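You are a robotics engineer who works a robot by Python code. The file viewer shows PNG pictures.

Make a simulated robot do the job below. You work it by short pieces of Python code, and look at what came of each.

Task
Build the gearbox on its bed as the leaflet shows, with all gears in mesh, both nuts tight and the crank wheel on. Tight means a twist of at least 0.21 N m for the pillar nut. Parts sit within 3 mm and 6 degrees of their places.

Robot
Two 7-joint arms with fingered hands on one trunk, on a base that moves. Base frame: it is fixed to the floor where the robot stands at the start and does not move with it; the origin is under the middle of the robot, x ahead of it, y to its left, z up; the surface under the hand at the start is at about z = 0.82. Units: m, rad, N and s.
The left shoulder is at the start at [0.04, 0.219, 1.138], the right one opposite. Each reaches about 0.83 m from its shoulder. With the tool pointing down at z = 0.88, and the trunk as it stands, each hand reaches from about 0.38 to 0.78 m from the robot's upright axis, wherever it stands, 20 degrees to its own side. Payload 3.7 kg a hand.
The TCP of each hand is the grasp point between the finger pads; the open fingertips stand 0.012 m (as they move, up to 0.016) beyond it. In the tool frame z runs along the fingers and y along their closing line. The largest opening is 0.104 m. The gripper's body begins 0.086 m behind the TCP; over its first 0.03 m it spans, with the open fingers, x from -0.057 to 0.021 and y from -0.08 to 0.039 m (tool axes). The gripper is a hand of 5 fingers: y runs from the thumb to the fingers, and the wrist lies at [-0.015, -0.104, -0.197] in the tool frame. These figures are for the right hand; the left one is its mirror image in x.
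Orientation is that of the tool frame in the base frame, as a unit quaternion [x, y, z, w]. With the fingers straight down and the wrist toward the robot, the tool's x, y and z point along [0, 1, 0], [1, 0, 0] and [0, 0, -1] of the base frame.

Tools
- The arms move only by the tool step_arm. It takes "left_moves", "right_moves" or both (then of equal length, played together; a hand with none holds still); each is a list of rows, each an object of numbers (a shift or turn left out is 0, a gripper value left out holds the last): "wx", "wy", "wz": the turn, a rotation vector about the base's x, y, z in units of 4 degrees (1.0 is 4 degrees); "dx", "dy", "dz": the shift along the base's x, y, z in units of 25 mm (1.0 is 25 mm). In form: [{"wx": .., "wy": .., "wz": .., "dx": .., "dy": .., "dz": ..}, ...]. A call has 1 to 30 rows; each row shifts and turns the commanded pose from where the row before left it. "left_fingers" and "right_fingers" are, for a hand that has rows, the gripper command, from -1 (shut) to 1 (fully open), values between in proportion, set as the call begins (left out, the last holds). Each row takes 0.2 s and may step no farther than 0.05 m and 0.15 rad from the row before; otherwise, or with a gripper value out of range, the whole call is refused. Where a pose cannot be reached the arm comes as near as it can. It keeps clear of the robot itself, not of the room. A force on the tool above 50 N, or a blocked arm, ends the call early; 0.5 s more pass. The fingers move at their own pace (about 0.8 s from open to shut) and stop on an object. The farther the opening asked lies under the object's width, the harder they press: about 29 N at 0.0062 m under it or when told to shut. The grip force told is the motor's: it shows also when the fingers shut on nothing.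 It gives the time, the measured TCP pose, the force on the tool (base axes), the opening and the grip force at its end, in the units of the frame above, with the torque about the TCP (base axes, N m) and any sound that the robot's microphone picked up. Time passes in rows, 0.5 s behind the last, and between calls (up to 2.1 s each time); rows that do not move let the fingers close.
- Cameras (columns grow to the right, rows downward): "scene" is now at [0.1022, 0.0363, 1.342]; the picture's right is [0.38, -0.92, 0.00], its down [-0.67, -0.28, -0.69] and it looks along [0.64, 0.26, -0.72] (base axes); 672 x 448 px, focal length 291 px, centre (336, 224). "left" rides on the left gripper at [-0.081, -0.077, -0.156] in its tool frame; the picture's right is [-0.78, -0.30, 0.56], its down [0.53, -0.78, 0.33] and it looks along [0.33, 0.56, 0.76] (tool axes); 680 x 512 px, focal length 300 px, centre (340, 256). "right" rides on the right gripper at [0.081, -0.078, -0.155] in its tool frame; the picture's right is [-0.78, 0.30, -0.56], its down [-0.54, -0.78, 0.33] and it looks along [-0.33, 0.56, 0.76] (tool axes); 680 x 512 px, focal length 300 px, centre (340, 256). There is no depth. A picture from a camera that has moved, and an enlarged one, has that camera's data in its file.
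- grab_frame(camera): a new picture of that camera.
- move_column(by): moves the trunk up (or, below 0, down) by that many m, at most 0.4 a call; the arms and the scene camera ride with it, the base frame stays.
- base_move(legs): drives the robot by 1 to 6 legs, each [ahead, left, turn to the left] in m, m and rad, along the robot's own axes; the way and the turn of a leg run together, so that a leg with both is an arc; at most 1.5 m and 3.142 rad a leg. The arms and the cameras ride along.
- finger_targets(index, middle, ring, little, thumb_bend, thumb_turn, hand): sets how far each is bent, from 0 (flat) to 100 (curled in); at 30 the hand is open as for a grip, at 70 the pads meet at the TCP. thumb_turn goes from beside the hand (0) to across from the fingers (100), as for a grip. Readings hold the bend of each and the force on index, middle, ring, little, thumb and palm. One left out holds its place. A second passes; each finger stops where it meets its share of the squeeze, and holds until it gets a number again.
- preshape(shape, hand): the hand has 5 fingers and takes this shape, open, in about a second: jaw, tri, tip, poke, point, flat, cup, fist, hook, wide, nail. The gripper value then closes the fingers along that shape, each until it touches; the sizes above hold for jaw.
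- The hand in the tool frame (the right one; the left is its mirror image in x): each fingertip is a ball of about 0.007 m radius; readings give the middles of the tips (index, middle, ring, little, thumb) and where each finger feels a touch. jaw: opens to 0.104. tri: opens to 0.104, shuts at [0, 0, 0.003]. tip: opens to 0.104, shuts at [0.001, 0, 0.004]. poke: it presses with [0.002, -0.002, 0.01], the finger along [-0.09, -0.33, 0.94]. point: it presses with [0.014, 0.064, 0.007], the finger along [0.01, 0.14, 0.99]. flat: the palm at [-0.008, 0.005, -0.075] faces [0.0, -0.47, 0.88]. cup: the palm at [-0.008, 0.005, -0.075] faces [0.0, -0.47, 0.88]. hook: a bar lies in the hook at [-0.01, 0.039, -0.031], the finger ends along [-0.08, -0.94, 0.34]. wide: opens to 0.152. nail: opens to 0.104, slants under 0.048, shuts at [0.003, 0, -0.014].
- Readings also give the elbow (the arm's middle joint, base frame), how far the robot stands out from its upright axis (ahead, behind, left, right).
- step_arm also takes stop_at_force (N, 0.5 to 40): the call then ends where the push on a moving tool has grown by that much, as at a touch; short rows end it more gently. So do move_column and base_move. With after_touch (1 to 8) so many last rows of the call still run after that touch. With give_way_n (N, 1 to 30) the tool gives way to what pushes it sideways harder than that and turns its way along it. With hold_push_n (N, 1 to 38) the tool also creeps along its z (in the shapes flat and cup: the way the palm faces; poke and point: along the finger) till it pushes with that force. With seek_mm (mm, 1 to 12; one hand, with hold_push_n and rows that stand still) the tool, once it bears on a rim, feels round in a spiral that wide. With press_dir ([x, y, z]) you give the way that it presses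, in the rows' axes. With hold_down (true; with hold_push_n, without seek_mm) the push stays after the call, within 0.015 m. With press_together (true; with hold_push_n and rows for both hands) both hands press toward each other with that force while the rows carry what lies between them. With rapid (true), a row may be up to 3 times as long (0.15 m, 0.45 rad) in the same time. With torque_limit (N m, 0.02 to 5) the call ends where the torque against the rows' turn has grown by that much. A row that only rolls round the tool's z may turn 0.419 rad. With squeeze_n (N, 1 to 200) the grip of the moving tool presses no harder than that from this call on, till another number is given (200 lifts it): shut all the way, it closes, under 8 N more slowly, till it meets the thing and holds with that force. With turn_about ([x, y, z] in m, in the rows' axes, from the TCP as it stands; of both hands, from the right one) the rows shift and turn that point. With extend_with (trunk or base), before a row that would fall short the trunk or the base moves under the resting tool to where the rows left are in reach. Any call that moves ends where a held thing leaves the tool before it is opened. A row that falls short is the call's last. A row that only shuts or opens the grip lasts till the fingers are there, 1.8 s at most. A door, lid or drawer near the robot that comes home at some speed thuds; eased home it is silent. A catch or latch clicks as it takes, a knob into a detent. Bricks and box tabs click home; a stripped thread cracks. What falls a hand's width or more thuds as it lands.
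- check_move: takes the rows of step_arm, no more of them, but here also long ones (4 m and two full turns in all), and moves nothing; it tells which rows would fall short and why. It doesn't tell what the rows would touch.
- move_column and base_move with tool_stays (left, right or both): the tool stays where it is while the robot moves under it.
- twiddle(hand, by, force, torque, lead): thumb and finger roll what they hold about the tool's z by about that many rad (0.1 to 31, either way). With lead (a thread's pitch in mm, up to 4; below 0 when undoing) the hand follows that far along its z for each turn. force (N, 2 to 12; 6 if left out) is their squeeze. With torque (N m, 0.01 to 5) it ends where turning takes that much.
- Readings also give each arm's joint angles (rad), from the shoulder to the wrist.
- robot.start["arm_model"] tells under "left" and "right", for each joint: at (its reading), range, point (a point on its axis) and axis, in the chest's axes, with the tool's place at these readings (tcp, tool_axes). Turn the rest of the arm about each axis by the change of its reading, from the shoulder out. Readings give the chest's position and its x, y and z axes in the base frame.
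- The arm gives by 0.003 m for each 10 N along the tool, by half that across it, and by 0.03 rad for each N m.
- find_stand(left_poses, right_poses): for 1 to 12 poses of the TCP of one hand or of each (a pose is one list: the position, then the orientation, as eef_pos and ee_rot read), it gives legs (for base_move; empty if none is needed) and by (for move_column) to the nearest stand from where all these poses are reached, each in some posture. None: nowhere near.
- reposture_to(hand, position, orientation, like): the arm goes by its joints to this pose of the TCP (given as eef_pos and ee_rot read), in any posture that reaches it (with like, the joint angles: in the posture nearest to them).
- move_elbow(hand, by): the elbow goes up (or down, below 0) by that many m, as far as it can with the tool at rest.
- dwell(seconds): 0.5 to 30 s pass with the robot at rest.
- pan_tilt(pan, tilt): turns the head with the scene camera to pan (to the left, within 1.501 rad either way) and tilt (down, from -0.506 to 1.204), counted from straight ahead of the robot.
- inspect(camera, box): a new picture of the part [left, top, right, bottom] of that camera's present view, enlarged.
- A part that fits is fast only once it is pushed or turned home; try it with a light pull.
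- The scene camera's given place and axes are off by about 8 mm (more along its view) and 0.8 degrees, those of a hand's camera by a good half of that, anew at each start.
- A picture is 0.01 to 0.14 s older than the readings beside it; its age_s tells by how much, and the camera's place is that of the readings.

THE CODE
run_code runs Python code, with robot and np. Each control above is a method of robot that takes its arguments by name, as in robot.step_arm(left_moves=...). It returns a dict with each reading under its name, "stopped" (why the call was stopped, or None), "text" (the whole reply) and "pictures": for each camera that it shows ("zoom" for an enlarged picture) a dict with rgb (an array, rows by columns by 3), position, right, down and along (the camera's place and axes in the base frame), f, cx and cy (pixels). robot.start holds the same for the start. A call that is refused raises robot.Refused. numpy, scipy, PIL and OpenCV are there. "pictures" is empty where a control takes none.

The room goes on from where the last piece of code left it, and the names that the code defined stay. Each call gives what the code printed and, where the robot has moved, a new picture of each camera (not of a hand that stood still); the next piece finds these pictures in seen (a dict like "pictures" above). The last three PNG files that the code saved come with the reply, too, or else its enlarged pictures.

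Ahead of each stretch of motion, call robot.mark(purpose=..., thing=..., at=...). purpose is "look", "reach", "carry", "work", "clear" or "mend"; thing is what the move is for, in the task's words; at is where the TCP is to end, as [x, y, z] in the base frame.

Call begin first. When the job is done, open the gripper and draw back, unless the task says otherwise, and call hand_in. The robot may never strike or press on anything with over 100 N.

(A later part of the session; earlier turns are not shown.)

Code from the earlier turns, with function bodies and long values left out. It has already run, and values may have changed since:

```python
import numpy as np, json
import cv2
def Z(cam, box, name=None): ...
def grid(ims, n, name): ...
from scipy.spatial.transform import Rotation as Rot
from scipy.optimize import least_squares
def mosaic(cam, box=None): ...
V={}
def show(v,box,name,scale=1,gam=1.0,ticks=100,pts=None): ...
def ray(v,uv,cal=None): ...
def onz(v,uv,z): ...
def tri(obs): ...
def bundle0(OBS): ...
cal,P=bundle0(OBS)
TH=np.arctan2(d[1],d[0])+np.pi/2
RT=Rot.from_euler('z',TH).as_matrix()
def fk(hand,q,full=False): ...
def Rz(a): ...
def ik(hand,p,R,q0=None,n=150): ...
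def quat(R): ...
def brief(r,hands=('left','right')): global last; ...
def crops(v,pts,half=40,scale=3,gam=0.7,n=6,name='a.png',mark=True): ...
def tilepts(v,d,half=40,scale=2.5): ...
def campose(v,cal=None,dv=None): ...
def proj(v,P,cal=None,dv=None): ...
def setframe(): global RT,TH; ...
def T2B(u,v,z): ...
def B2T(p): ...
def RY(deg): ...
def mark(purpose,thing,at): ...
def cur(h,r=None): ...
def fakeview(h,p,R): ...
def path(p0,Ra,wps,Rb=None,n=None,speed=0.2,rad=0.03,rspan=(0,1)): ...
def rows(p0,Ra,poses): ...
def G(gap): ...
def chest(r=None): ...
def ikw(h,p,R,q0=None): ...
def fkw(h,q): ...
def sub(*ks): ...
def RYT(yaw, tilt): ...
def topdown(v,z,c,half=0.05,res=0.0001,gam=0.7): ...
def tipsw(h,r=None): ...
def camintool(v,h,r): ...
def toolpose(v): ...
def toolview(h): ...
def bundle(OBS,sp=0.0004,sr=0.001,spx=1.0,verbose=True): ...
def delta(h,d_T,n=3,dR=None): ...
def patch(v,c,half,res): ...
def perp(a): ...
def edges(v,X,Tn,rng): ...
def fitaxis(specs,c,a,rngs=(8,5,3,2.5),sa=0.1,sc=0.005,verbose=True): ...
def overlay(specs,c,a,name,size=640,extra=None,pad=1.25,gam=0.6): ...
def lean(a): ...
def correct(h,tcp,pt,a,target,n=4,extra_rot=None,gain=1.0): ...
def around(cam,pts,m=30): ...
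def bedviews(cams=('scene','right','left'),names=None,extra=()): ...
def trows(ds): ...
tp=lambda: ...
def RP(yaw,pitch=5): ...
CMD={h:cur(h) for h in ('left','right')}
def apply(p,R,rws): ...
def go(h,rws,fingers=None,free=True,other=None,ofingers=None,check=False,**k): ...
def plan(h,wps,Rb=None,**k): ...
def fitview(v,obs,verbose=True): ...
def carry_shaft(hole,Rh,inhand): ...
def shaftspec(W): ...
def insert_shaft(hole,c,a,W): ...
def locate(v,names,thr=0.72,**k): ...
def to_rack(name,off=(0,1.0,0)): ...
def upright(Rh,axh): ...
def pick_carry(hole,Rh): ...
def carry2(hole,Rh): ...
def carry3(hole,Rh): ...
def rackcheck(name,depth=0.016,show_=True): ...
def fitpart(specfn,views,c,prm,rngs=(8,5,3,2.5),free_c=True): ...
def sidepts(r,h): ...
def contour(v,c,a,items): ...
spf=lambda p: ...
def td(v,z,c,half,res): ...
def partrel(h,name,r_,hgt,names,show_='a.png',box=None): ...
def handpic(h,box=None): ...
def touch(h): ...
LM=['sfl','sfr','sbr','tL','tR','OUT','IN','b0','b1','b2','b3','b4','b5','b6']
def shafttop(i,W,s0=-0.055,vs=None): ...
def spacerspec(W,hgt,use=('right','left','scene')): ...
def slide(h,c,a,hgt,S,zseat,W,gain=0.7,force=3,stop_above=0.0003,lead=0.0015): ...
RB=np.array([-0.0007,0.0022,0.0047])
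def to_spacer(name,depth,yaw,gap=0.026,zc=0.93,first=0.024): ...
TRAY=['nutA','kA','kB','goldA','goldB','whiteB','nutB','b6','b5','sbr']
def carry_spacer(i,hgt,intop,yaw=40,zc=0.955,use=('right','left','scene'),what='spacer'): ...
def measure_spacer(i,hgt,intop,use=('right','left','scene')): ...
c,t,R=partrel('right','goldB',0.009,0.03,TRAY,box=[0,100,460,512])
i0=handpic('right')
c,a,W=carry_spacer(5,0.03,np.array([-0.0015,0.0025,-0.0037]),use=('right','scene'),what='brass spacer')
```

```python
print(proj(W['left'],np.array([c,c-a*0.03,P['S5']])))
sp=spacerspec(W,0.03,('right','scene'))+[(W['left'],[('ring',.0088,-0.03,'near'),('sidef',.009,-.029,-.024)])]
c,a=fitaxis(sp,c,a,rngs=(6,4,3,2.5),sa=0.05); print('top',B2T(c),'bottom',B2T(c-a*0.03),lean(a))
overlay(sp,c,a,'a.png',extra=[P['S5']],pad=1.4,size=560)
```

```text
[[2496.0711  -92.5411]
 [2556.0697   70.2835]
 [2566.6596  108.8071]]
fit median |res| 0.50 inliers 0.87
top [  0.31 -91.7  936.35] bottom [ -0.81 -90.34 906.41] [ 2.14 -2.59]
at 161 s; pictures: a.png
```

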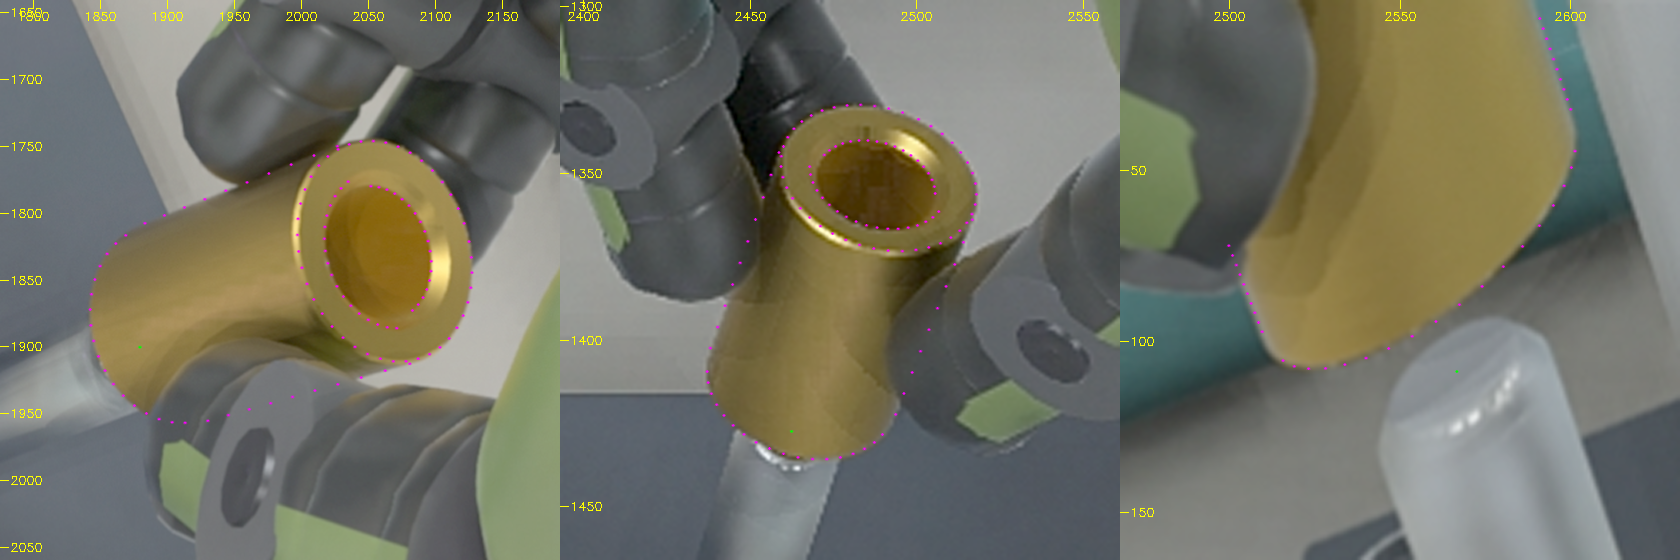

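```python
def slide(h,c,a,hgt,S,zseat,W,gain=1.0,force=3,stop_above=0.0,lead=0.0015,drift=(0,0),n0=3):
    tcp=toolpose(W[h])[0]; bot=c-a*hgt
    rws,dR=correct(h,tcp,bot,a,np.r_[S[:2],min(bot[2],S[2]+lead)],n=n0,gain=gain)
    D=(min(bot[2],S[2]+lead)-zseat-stop_above)*1000
    n=int(np.ceil(D/4.5))+2; w=np.minimum(1,np.minimum(np.arange(n)+1.2,n-np.arange(n))/3); w/=w.sum()
    rws+=trows([(x*drift[0],x*drift[1],-x*D) for x in w])
    r=go(h,rws,free=False,stop_at_force=force); touch(h); return r
mark('work','brass spacer down shaft 5',P['h5']+[0,0,0.026])
r=slide('right',c,a,0.03,P['S5'],P['h3'][2],W,drift=(1.0,-0.3))
W=bedviews(names=LM,extra=[P['h5']+[0,0,0.07]])
sp=spacerspec(W,0.03); overlay(sp,P['h5']+[0,0,0.03],np.array([0,0,1.]),'a.png',extra=[P['S5']],pad=1.3,size=500)
```

```text
t 164.7 stopped: None
  right [0.4837 0.1468 0.8624] [0.292 0.956 0.01  0.033] F [0.4, -0.1, 0.6] T [0.01, -0.03, 0.0] gap 0.0117 gf 6.0 ff [2.0, 4.7, 0.0, 0.0, 6.0, 0.0]
   ['right_touch: [[0.0056, 0.0073, 0.003], [-0.0055, 0.0066, 0.0039], -, -, [0.0003, -0.0084, 0.0036]]', "right joints allow a turn about the tool's z of: [2.094, -3.665]"]
   meas-cmd [-0.5  0.7 -0.3] [ 3. -2. -1.]
   tips [  9.2  12.2   3.6  -9.1  11.4   3.7   0.3 -14.3   2.5] bend [66.0, 67.0, 100.0, 100.0, 64.0, 100.0]
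scene dv [ 0.2  0.   0.3 -0.   0.1 -0. ] {'sfl': 0.0, 'sfr': 0.3, 'tL': 0.3, 'OUT': 0.1, 'IN': 0.0, 'b0': 0.1, 'b1': 0.2, 'b2': 0.1, 'b3': 0.4, 'b4': 0.1, 'b5': 0.1}
right dv [ 0.9  0.4  0.4  0.3 -1.3  0.1] {'sfr': 2.2, 'OUT': 0.9, 'IN': 2.1, 'b0': 1.0, 'b1': 0.4, 'b2': 1.2, 'b3': 1.4}
left dv [-0.2 -0.4 -0.3 -0.1  0.5  0. ] {'sfl': 0.2, 'tL': 0.4, 'OUT': 0.2, 'IN': 0.2}
at 165 s; pictures: scene, right, a.png
```

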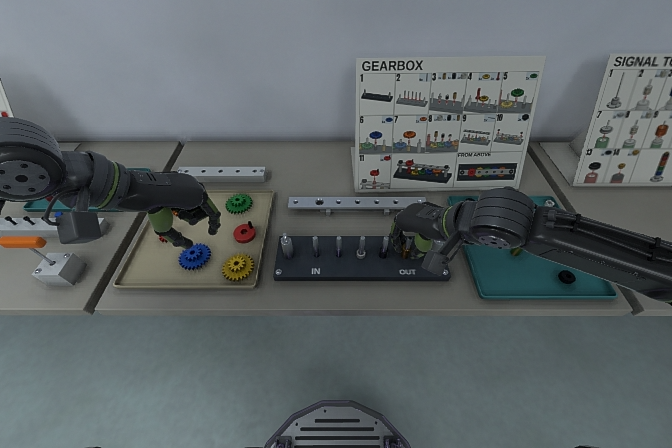

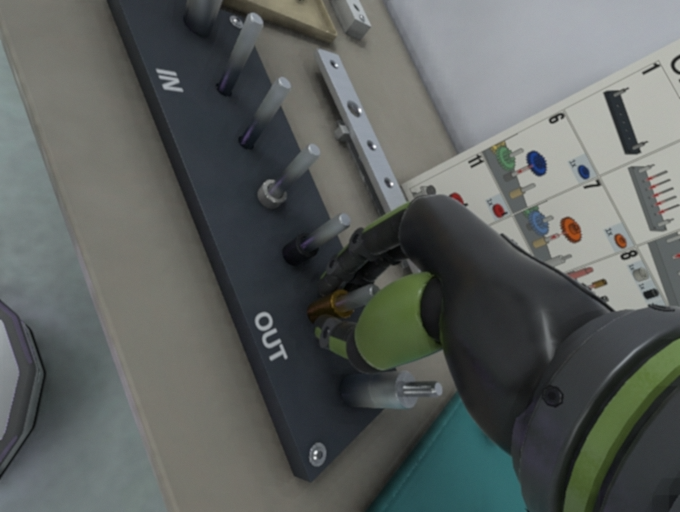

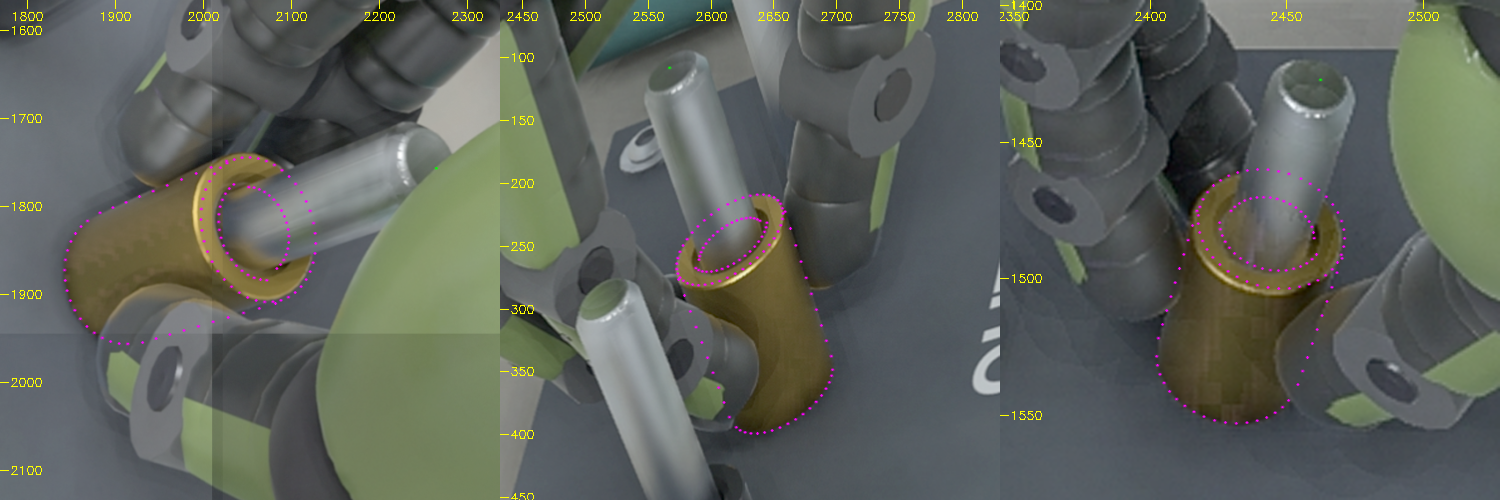

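```python
V['l13']=mosaic('left',[220,150,520,512]); locate(V['l13'],LM+['yellow','Blue','orange'])
V['s6']=V['s2']
show(V['l13'],[1380,1700,2700,3000],'a.png',gam=0.7)
rt=tri([('s2',(914,1289)),('l1',(2447,1247))]); print(B2T(rt))
show(V['l1'],[2330,1150,2730,1500],'b.png',gam=0.7,scale=2,ticks=50);
```

```text
left dv [ 0.1 -2.5 -0.6 -0.6  0.4 -0.3] {'sfl': 0.4, 'tL': 0.4, 'IN': 0.1, 'b0': 0.4, 'b1': 0.3, 'b2': 0.4, 'yellow': 0.4, 'Blue': 0.3, 'orange': 0.0}
[ 57.46 426.26 895.02]
at 165 s; pictures: a.png, b.png
```

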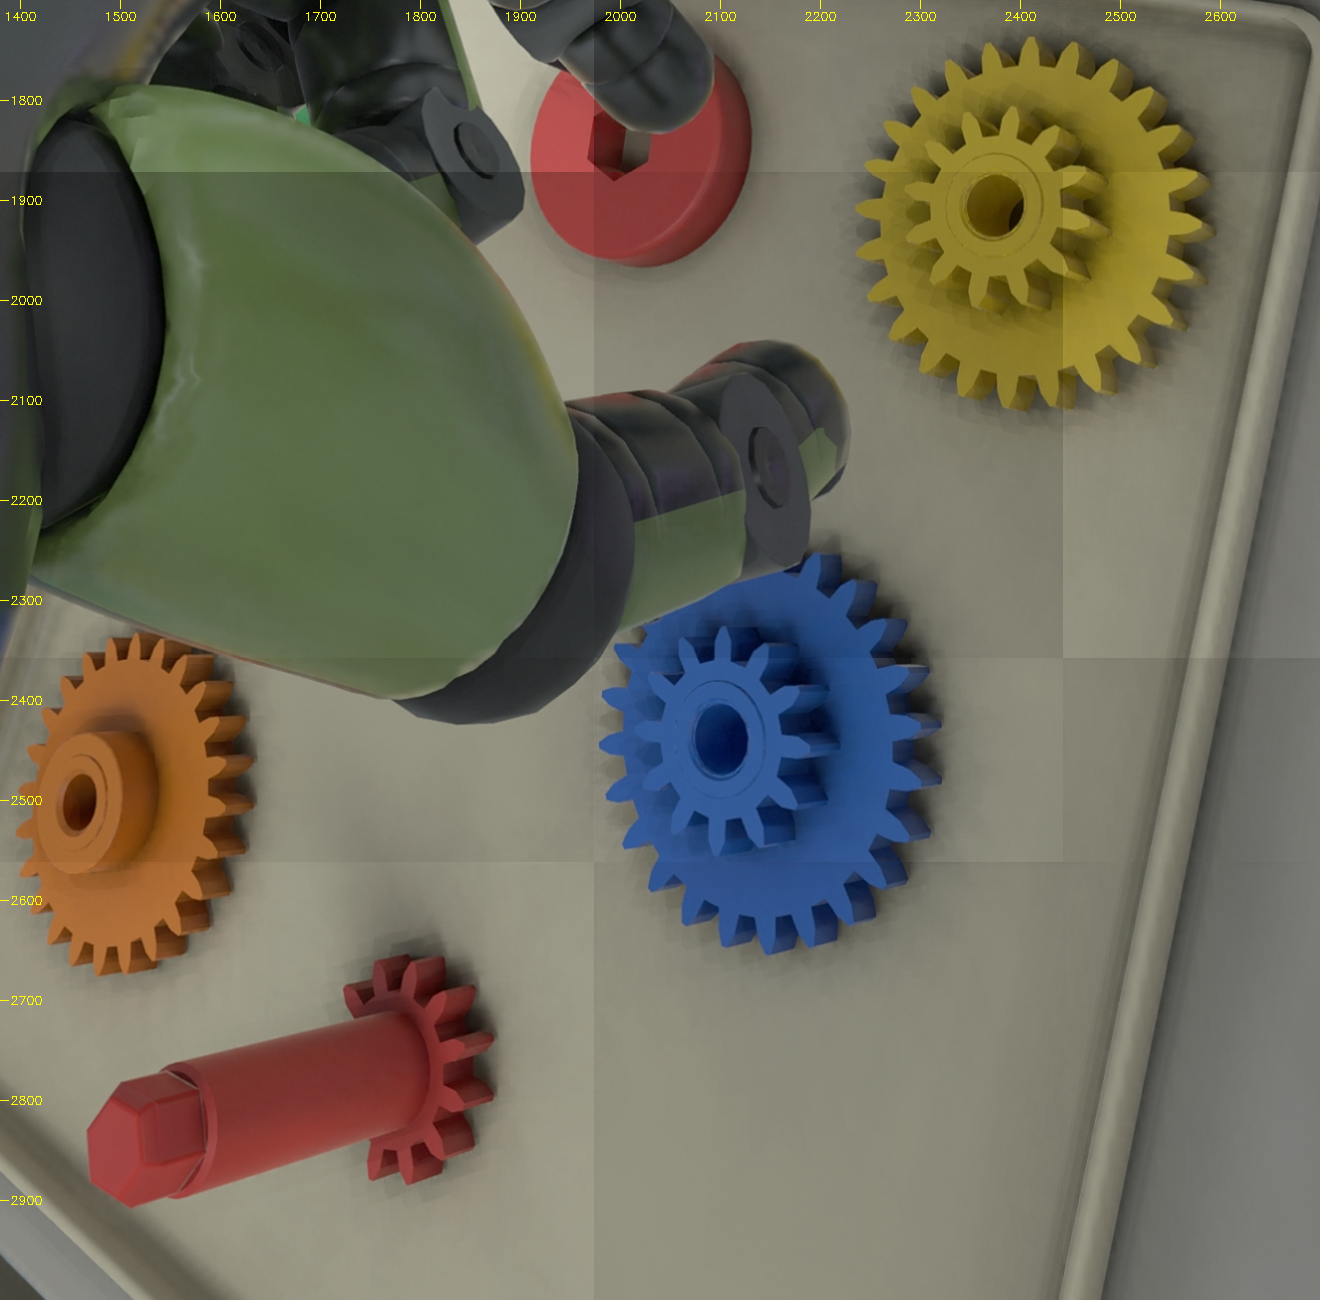

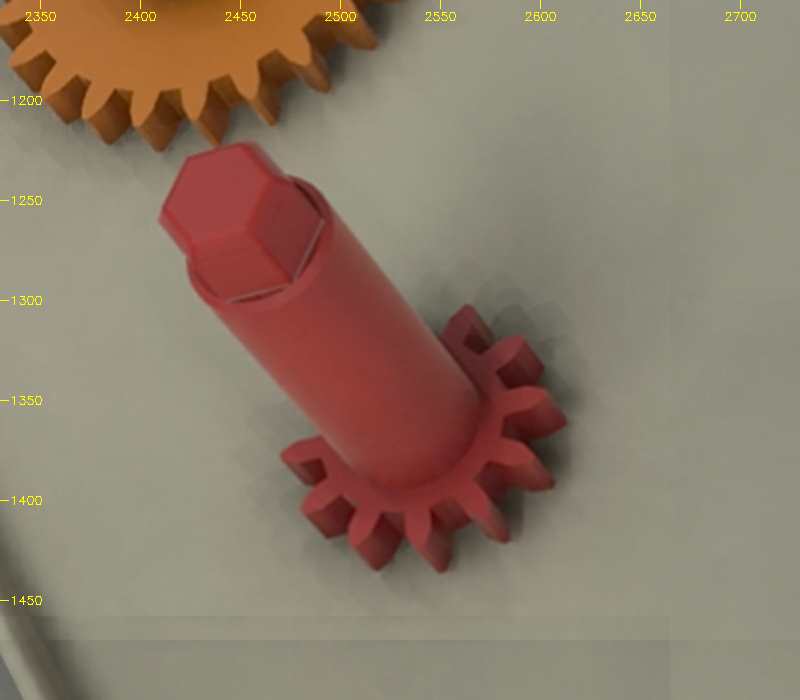

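```python
P['redtop']=tri([('s2',(914,1289)),('l1',(2438,1245)),('l13',(1497,2846))]); print(B2T(P['redtop']),[proj(V[k],P['redtop']) for k in ('s2','l1','l13')])
def toothprofile(N,m=2.5):
    rp=m*N/2; ra=rp+m
    prof=[(ra-0.05,0.0),(ra-0.8,0.85),(ra-1.6,1.3),(rp,1.68),(rp-1.2,1.78),(rp-2.2,1.72)]
    pts=[];tans=[]
    for k,(r,w) in enumerate(prof):
        if k==0: pts.append((r,0)); tans.append((0,1)); continue
        k2=min(k+1,len(prof)-1); k1=max(k-1,1); d=np.array(prof[k2])-np.array(prof[k1]); d/=np.linalg.norm(d)
        for sg in (1,-1): pts.append((r,sg*w)); tans.append((d[0],sg*d[1]))
    rr=rp-1.25*m; g=np.pi/N; pts.append((rr*np.cos(g),rr*np.sin(g))); tans.append((-np.sin(g),np.cos(g)))
    X=[];T=[]
    for i in range(N):
        R2=Rz(2*np.pi*i/N)[:2,:2]; X.append(np.array(pts)@R2.T); T.append(np.array(tans)@R2.T)
    X=np.vstack(X)/1000; T=np.vstack(T); return np.c_[X,np.zeros(len(X))],np.c_[T,np.zeros(len(T))]
TP={12:toothprofile(12),24:toothprofile(24)}
def frame(a,ph):
    ax=np.cross([0,0,1.],a); return Rot.from_rotvec(ax).as_matrix()@Rz(TH+ph)
_contour2=contour
def gearpts(v,c,a,ph,items):
    X=[];T=[]; F=frame(a,ph)
    for it in items:
        if it[0]=='teeth':   # ('teeth',N,s,phase offset,[sector (a0,a1) in table degrees])
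            x,t=TP[it[1]]; Fz=F@Rz(it[3]); x=x@Fz.T; t=t@Fz.T
            if len(it)>4:
                an=np.degrees(np.arctan2(x@RT[:,1],x@RT[:,0])); m=((an-it[4][0])%360)<((it[4][1]-it[4][0])%360); x=x[m]; t=t[m]
            X.append(x+c+a*it[2]); T.append(t)
        elif it[0]=='hex':   # ('hex',across flats/2,s,phase of a vertex)
            for i in range(6):
                g=it[3]+np.pi/6+i*np.pi/3; n_=F@np.array([np.cos(g),np.sin(g),0]); t_=np.cross(a,n_)
                for w in np.linspace(-0.42,0.42,6): X.append([c+a*it[2]+n_*it[1]+t_*w*it[1]]); T.append([t_])
        else:
            x,t=contour(v,c,a,[it]); X.append(x); T.append(t)
    return np.vstack(X),np.vstack(T)
def edgescore(v,X,Tn):
    uv=proj(v,X); t=proj(v,X+Tn*1e-4)-uv; t/=np.linalg.norm(t,axis=1,keepdims=True); n=np.stack([-t[:,1],t[:,0]],1)
    def smp(q): q=(q-0.5).astype(np.float32); return np.sqrt(cv2.remap(v['rgb'],q[None,:,0],q[None,:,1],cv2.INTER_LINEAR)[0].astype(float))
    k=2.0 if v['cam']=='scene' else 3.5
    return np.minimum(np.linalg.norm(smp(uv+k*n)-smp(uv-k*n),axis=1),3).mean()
def scanphase(specs,c,a,period,n=30):
    phs=np.arange(n)*period/n; sc=[sum(edgescore(v,*gearpts(v,c,a,p,it)) for v,it in specs) for p in phs]
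    return phs[int(np.argmax(sc))]
def fitgear(specs,c,a,ph,rngs=(5,4,3,2.5),sa=0.05,sc=0.004,sz=None,verbose=True):
    c0=np.array(c,float); a0=np.array(a,float)/np.linalg.norm(a); e1,e2=perp(a0); x=np.zeros(6)
    def un(x): aa=a0+x[3]*e1+x[4]*e2; return c0+x[:3],aa/np.linalg.norm(aa),ph+x[5]
    for rng in rngs:
        E=[edges(v,*gearpts(v,*un(x),it),rng*(0.8 if v['cam']=='scene' else 1.5)) for v,it in specs]
        def res(x):
            r=[x[:3]/np.array([sc,sc,sz or sc]),x[3:5]/sa,x[5:]/0.1]
            for (v,it),(q,nrm,g) in zip(specs,E):
                r.append(((proj(v,gearpts(v,*un(x),it)[0])-q)*nrm).sum(1)/(1.0 if v['cam']=='scene' else 1.8))
            return np.concatenate(r)
        s=least_squares(res,x,x_scale=np.r_[[1e-3]*3,[1e-2]*3],loss='cauchy',f_scale=1); x=s.x
    if verbose: print('fit median |res| %.2f'%np.median(np.abs(s.fun[6:])),'inliers %.2f'%np.mean(np.abs(s.fun[6:])<1.2))
    return un(x)
def govl(specs,c,a,ph,size=600,pad=1.15,gam=0.6,extra=None):
    ims=[]
    for v,it in specs:
        uv=proj(v,gearpts(v,c,a,ph,it)[0]); al=uv if extra is None else np.vstack([uv,proj(v,np.array(extra))])
        m=(al.min(0)+al.max(0))/2; h=(al.max(0)-al.min(0)).max()/2*pad+10
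        x0,y0=max(0,int(m[0]-h)),max(0,int(m[1]-h))
        pts=[tuple(q) for q in uv]+([] if extra is None else [(q[0],q[1],(0,255,0)) for q in proj(v,np.array(extra))])
        ims.append(show(v,[x0,y0,x0+int(2*h),y0+int(2*h)],None,scale=size/int(2*h),gam=gam,ticks=0,pts=pts))
    return ims
UP=np.array([0,0,1.]); GE={}; ims=[]
for n,vs in (('yellow',['l13','l0','r1']),('Blue',['l13','l1','s2']),('green',['l5','l1','s2'])):
    out=[]
    for N,dz in ((12,-0.0005),(24,-0.0115)):
        sp=[(V[k],[('teeth',N,0,0)]) for k in vs]; c_=P[n]+[0,0,dz]
        ph=scanphase(sp,c_,UP,2*np.pi/N); c_,a_,ph=fitgear(sp,c_,UP,ph,sa=0.002,verbose=False)
        print(n,N,B2T(c_),'phase',np.degrees(ph)); out.append((c_,ph))
        if n=='yellow': ims+=govl(sp,c_,a_,ph,size=500)
    GE[n]=out
grid(ims,3,'a.png')
```

```text
[ 59.42 428.06 893.71] [array([ 912.6648, 1288.6192]), array([2437.9005, 1246.3066]), array([1497.7672, 2841.4896])]
yellow 12 [-22.16 252.22 841.77] phase 2.577000972443851
yellow 24 [-22.17 252.22 831.28] phase 10.072968937888907
Blue 12 [  3.76 349.4  841.4 ] phase 15.912169522518417
Blue 24 [  3.78 349.41 830.79] phase 8.38272653910892
green 12 [156.02 288.68 841.6 ] phase 13.454530107551157
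green 24 [156.05 288.69 830.96] phase 5.950695170571418
at 165 s; pictures: a.png
```

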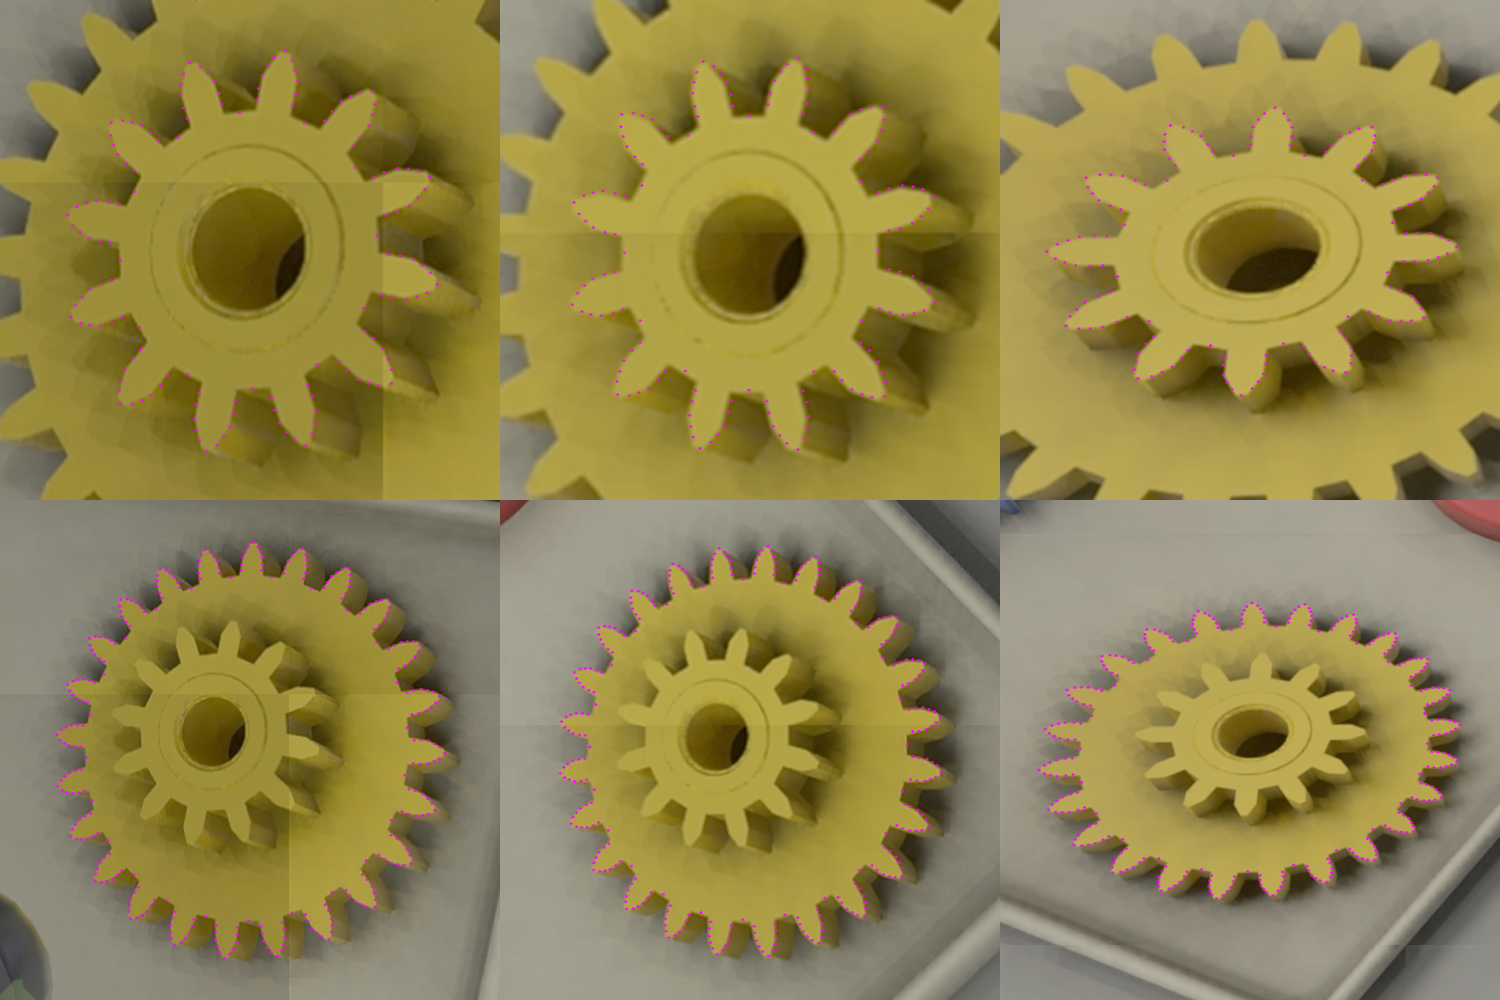

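```python
vs=['l13','l1','s2']; cr=np.r_[P['redtop'][:2],0.831]
sp=[(V[k],[('teeth',12,0,0),('side',.009,.003,.048)]) for k in vs]
ph=scanphase(sp,cr,UP,np.pi/6); cr,a_,phr=fitgear(sp,cr,UP,ph,sa=0.002,rngs=(8,6,4,3)); print('red teeth',B2T(cr),np.degrees(phr))
ims=govl(sp,cr,a_,phr,size=500)
best=[]
for zt in np.arange(0.891,0.899,0.001):
  for af in (0.006,0.0065,0.007):
    sp=[(V[k],[('hex',af,0,0)]) for k in vs]; ct=np.r_[cr[:2],zt]
    ph=scanphase(sp,ct,UP,np.pi/3,n=20); best.append((sum(edgescore(v,*gearpts(v,ct,UP,ph,it)) for v,it in sp),zt,af,np.degrees(ph)))
best.sort(reverse=True); print(best[:3])
sp=[(V[k],[('hex',best[0][2],0,0),('ring',.009,-.012,'near')]) for k in vs]
ims+=govl(sp,np.r_[cr[:2],best[0][1]],UP,np.radians(best[0][3]),size=500); grid(ims,3,'a.png')
c_=P['crank']; grid([td(V['l5'],c_[2],c_,0.03,0.0001),td(V['l0'],c_[2],c_,0.03,0.0001),td(V['r1'],c_[2],c_,0.03,0.0001)],3,'b.png')
d=(P['chandle']-P['crank'])@RT*1000; print(d,np.degrees(np.arctan2(d[1],d[0])))
```

```text
fit median |res| 0.29 inliers 0.92
red teeth [ 57.88 427.79 831.25] 6.820142126345381
[(np.float64(6.442988226134702), np.float64(0.896), 0.006, np.float64(3.0)), (np.float64(5.96925655731249), np.float64(0.895), 0.006, np.float64(6.0)), (np.float64(5.833388488396262), np.float64(0.895), 0.0065, np.float64(0.0))]
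[ 11.4837 -14.0677  19.6088] -50.77465577050871
at 165 s; pictures: a.png, b.png
```

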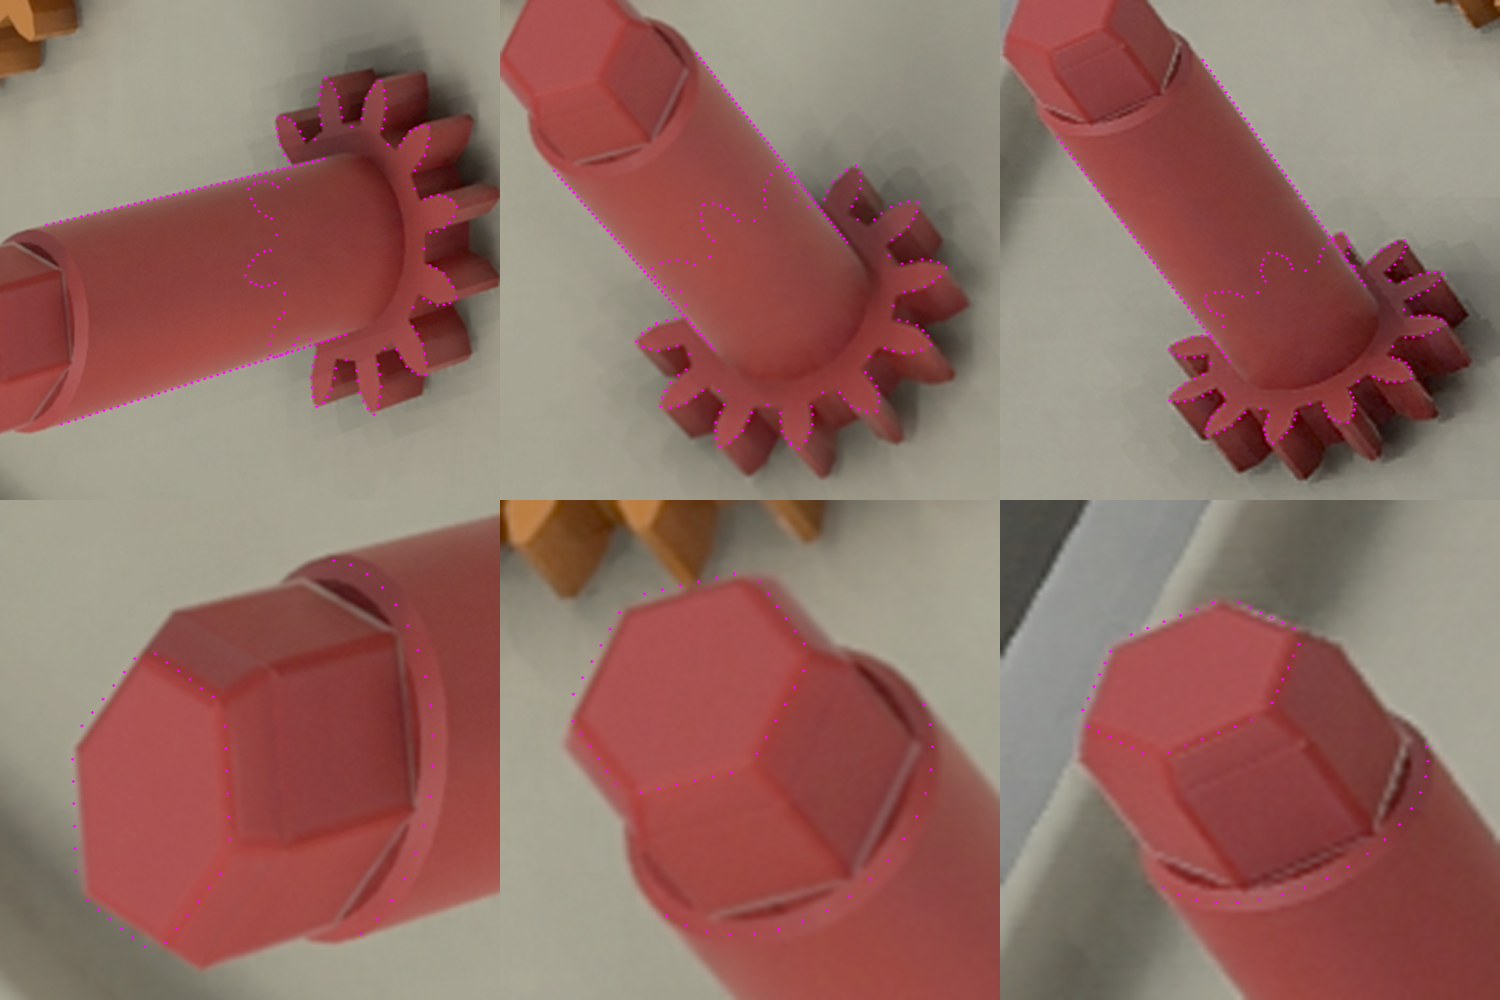

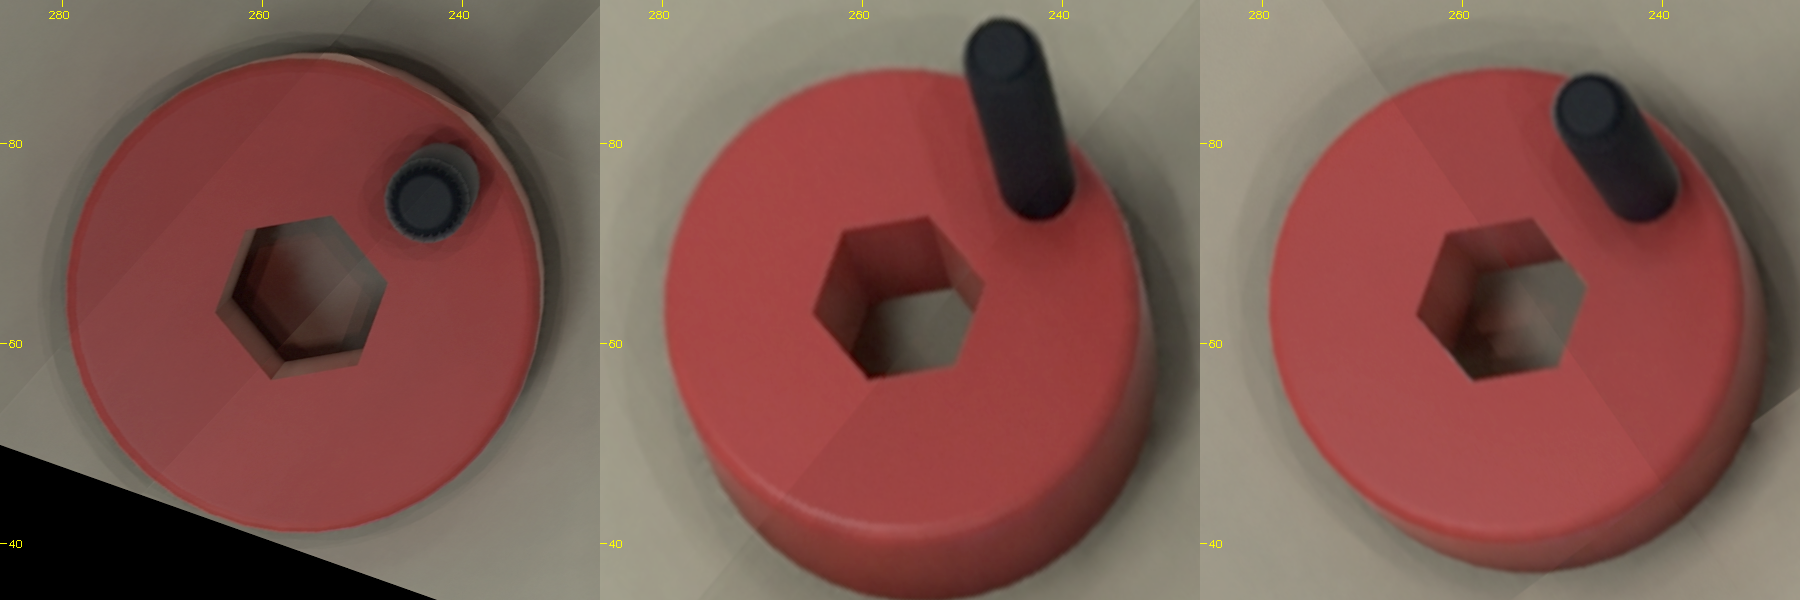

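```python
P['red']=np.r_[cr[:2],0.884]; LB=np.array([0.0,0.0012,0.0037])
Rg=RP(-35,2); tg=P['red']-[0,0,0.009]-Rg@LB
mark('reach','red pinion',tg)
r=robot.preshape(shape='tri',hand='left'); brief(r,['left'])
t,R=CMD['right']
rr=[{},{}]+plan('right',[np.r_[t[:2],0.955],T2B(-65,-265,0.97)],RY(50),n=14,rad=0.035,rspan=(0.25,1))
lr=plan('left',[np.r_[tg[:2],0.955],tg],Rg,n=16,rad=0.045,rspan=(0,0.75))
r=go('left',lr,fingers=G(0.028),other=rr,ofingers=G(0.026),check=True); touch('left')
LT=['yellow','Blue','green','orange','rscrew','sfl','tL','b0','b1']
v=mosaic('left',[280,0,680,512]); locate(v,LT)
sp=[(v,[('teeth',12,0,0),('side',.009,.003,.048)])]
c_,a_,ph_=fitgear(sp,cr,UP,phr,sa=0.002,rngs=(14,10,6,4,3),sz=0.0002); t,R=toolpose(v)
print(B2T(c_),np.degrees(ph_),'corr',(np.r_[c_[:2],0.875]-R@LB-t)@RT*1000)
grid(govl(sp,c_,a_,ph_,size=700,pad=1.5,extra=[t+R@np.array(last['left_fingertips'][k]) for k in (0,1,4)]),1,'a.png')
```

```text
t 165.6 stopped: None
  left [0.3376 0.4817 0.9701] [ 0.883  0.47  -0.001  0.002] F [0.9, -0.1, -0.1] T [-0.02, 0.02, 0.0] gap 0.0934 gf 0.0 ff [0.1, 0.1, 0.1, 0.0, 0.1, 0.0]
   ['right_touch: [[0.0062, 0.0064, 0.0042], [-0.005, 0.0062, 0.0044], -, -, [-0.0001, -0.0088, 0.0027]]']
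t 169.4 stopped: None
  left [0.3942 0.6638 0.8789] [0.815 0.58  0.011 0.015] F [0.0, 0.4, 0.2] T [0.01, -0.01, 0.0] gap 0.0291 gf 0.1 ff [0.0, 0.0, 0.0, 0.1, 0.0, 0.1]
  right [ 0.4701 -0.0376  0.9681] [0.208 0.978 0.001 0.001] F [-0.6, -0.3, 0.0] T [0.01, 0.01, -0.03] gap 0.0275 gf 0.0 ff [0.0, 0.0, 0.1, 0.0, 0.0, 0.0]
   ["left joints allow a turn about the tool's z of: [2.618, -3.142]", "right joints allow a turn about the tool's z of: [2.793, -2.967]"]
   meas-cmd [-1.1  2.1  0.2] [-1. -2. -4.]
   meas-cmd [-0.9  0.7 -1.9] [ 1. -3. -2.]
   tips [ -8.3  21.1   4.1   9.3  21.    3.4  -0.1 -21.3   2.9] bend [59.0, 60.0, 95.0, 96.0, 58.0, 100.0]
left dv [ 0.5 -0.3  0.8 -1.4 -0.9 -0.5] {'yellow': 0.7, 'Blue': 0.7, 'green': 0.7, 'b0': 0.4}
fit median |res| 0.30 inliers 0.91
[ 57.84 427.7  830.84] 6.557427089173878 corr [ 0.1945 -2.066   0.4437]
at 169 s; pictures: scene, right, left, a.png
```

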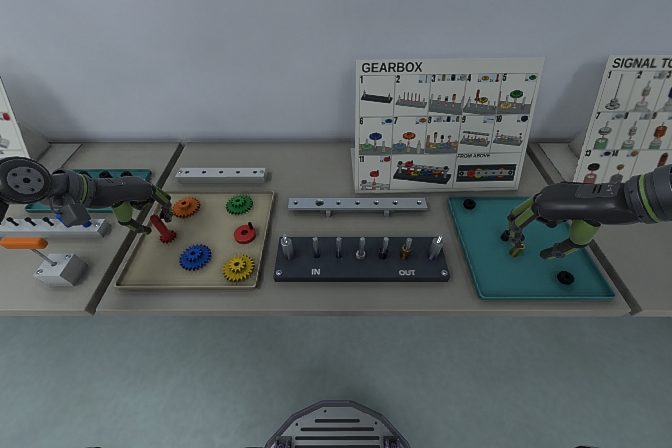

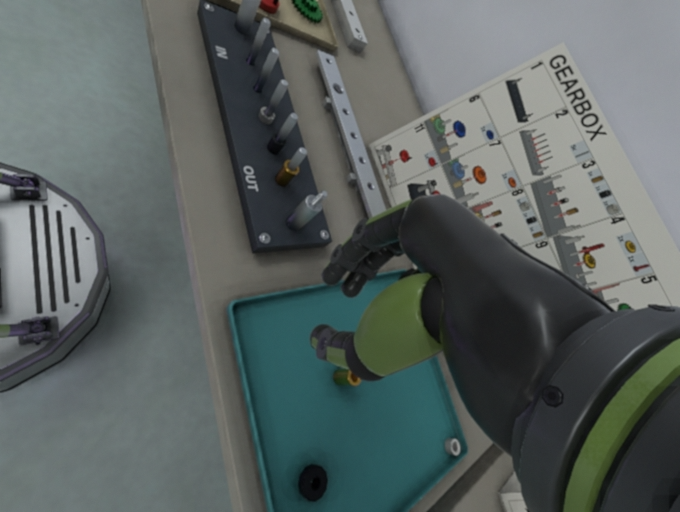

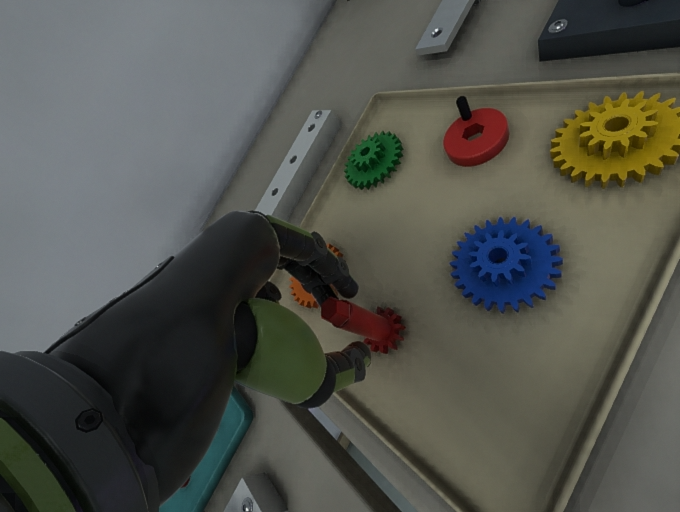

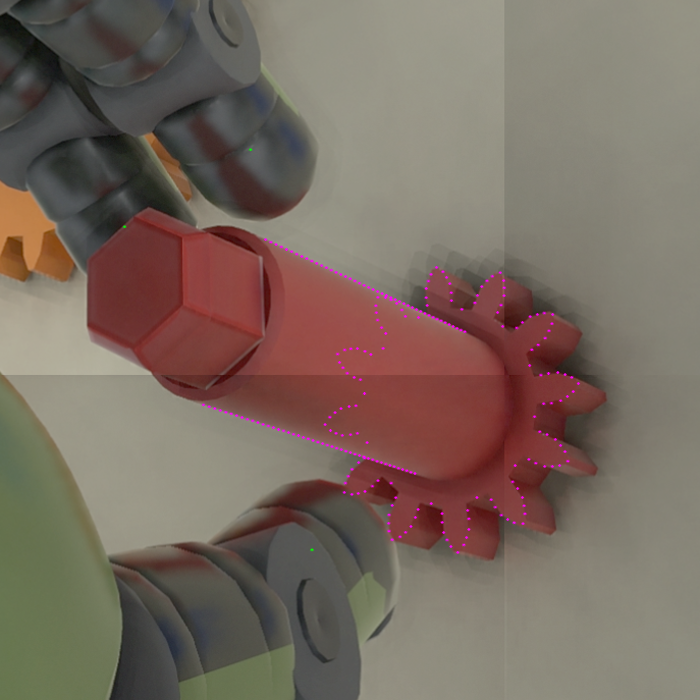

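```python
sp=[(v,[('hex',0.0058,0,0)])]
ch,_,phh=fitgear(sp,np.r_[c_[:2],0.896],UP,np.radians(4),sa=0.002,rngs=(8,6,4,3),sz=0.0002); print(B2T(ch),np.degrees(phh),'hex - teeth',np.degrees(phh-ph_))
i0=govl(sp,ch,UP,phh,size=600,pad=2)[0]
r=go('left',trows([(0.2,-1.7,0)])+[{}]*4,fingers=-1,squeeze_n=7,free=False); touch('left')
grid([i0,handpic('left')],2,'a.png')
```

```text
fit median |res| 0.28 inliers 0.97
[ 57.53 427.84 895.97] 7.404523245073529 hex - teeth 0.8470961558996511
t 170.9 stopped: None
  left [0.3952 0.6618 0.8781] [0.815 0.58  0.011 0.015] F [-0.6, -0.5, -1.1] T [0.03, -0.01, -0.02] gap 0.0129 gf 7.0 ff [2.8, 2.8, 0.0, 0.0, 4.8, 0.0]
   ['left_mean force: [0.05, 0.04, -0.06]', 'left_touch: [[-0.0067, 0.0062, 0.0033], [0.006, 0.0072, 0.0031], -, -, [-0.0002, -0.0083, 0.0024]]', 'right_mean force: [-0.11, -0.01, 0.3]', "left joints allow a turn about the tool's z of: [2.618, -3.142]"]
   meas-cmd [-0.5  0.8 -0.7] [-1. -1. -2.]
   tips [ -8.9  11.3   4.1   8.3  12.3   3.1   0.4 -15.3   2.1] bend [67.0, 67.0, 97.0, 99.0, 64.0, 100.0]
at 171 s; pictures: scene, left, a.png
```

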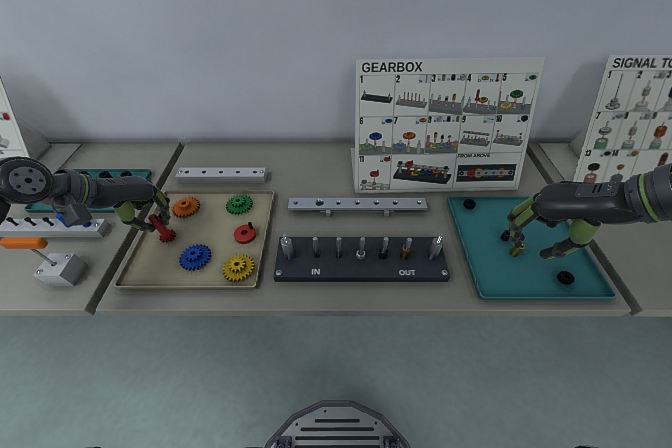

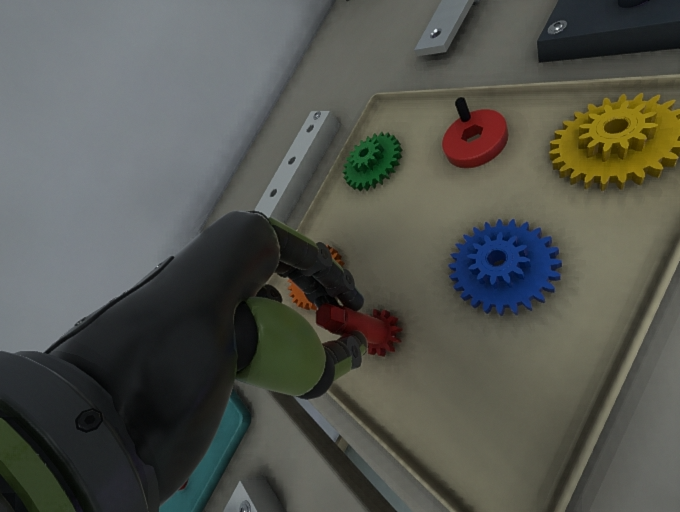

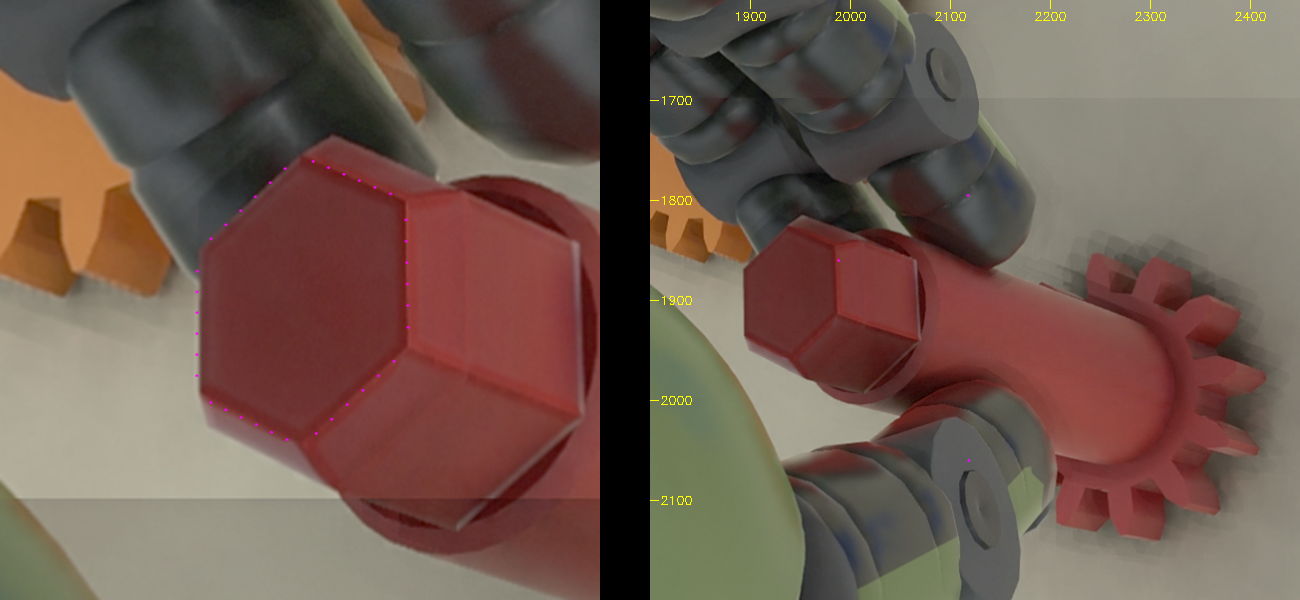

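```python
t,R=CMD['left']; inb=R.T@np.array([0,0,-0.0565])+np.array([0,-0.0005,0]); Rh=RP(-42,2)
hov=P['S1']+[0,0,0.007]-Rh@inb
mark('carry','red pinion onto shaft 1',hov)
p1=[(t+[0,0,z],R) for z in (0.002,0.007)]
p2=path(p1[-1][0],R,[np.r_[t[:2],0.99],np.r_[hov[:2],0.99],hov],Rh,n=19,rad=0.04,rspan=(0.15,0.88))
r=go('left',rows(t,R,p1+p2),check=True); touch('left')
W=bedviews(names=LM,extra=[P['h1']+[0,0,0.09]])
t,R=toolpose(W['left']); c0=t+R@inb+[0,0,0.0095]
def redspec(W): return [(W['left'],[('teeth',12,0,0),('side',.009,.003,.03),('hex',0.0058,0.0648,0)]),(W['scene'],[('teeth',12,0,0),('side',.009,.003,.03)]),(W['right'],[('teeth',12,-0.009,0,(200,330))])]
print(proj(W['right'],c0))
sp=redspec(W)[:2]; c,a,ph=fitgear(sp,c0,UP,0,rngs=(10,8,6,4,3)); print('teeth',B2T(c),'bottom',B2T(c-a*0.0095),lean(a),np.degrees(ph),'shaft',B2T(P['S1']))
grid(govl(sp,c,a,ph,extra=[P['S1']],size=700),2,'a.png')
```

```text
t 176.2 stopped: None
  left [0.4368 0.321  0.961 ] [0.846 0.533 0.008 0.017] F [-0.4, -0.3, 0.3] T [-0.02, 0.01, -0.03] gap 0.0117 gf 7.6 ff [3.1, 3.4, 0.1, 0.0, 5.0, 0.1]
   ['left_touch: [[-0.0046, 0.0052, 0.0041], [0.005, 0.0065, 0.0033], -, -, [0.0001, -0.0102, 0.0033]]', "left joints allow a turn about the tool's z of: [3.491, -2.269]"]
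   meas-cmd [ 1.  -1.3 -0.5] [-5.  1.  6.]
   tips [ -9.1   8.6   4.1   7.4  11.1   3.8   0.4 -15.3   2.1] bend [68.0, 67.0, 100.0, 100.0, 63.0, 100.0]
scene dv [ 0.1 -0.   0.3 -0.   0.1  0. ] {'sfl': 0.1, 'sfr': 0.1, 'tL': 0.3, 'tR': 0.2, 'OUT': 0.0, 'IN': 0.0, 'b2': 0.1, 'b3': 0.2, 'b4': 0.3, 'b5': 0.0, 'b6': 0.1}
right dv [-0.6 -0.7  1.9 -0.3 -0.7 -0.1] {'sfl': 0.1, 'sfr': 0.0, 'sbr': 0.1, 'tR': 0.2, 'OUT': 0.1, 'IN': 0.4, 'b0': 0.3}
left dv [ 0.2  0.   0.7 -1.3 -1.8  1.7] {'sfl': 1.0, 'sbr': 0.3, 'tL': 1.4, 'tR': 2.5, 'OUT': 0.7, 'IN': 1.0, 'b4': 1.3, 'b5': 0.6, 'b6': 0.5}
[1637.1712   43.6835]
fit median |res| 0.71 inliers 0.67
teeth [  3.21  91.53 908.23] bottom [  3.61  91.61 898.73] [-2.39 -0.5 ] 1.2027953227686086 shaft [  0.08  91.15 897.99]
at 176 s; pictures: scene, left, a.png
```

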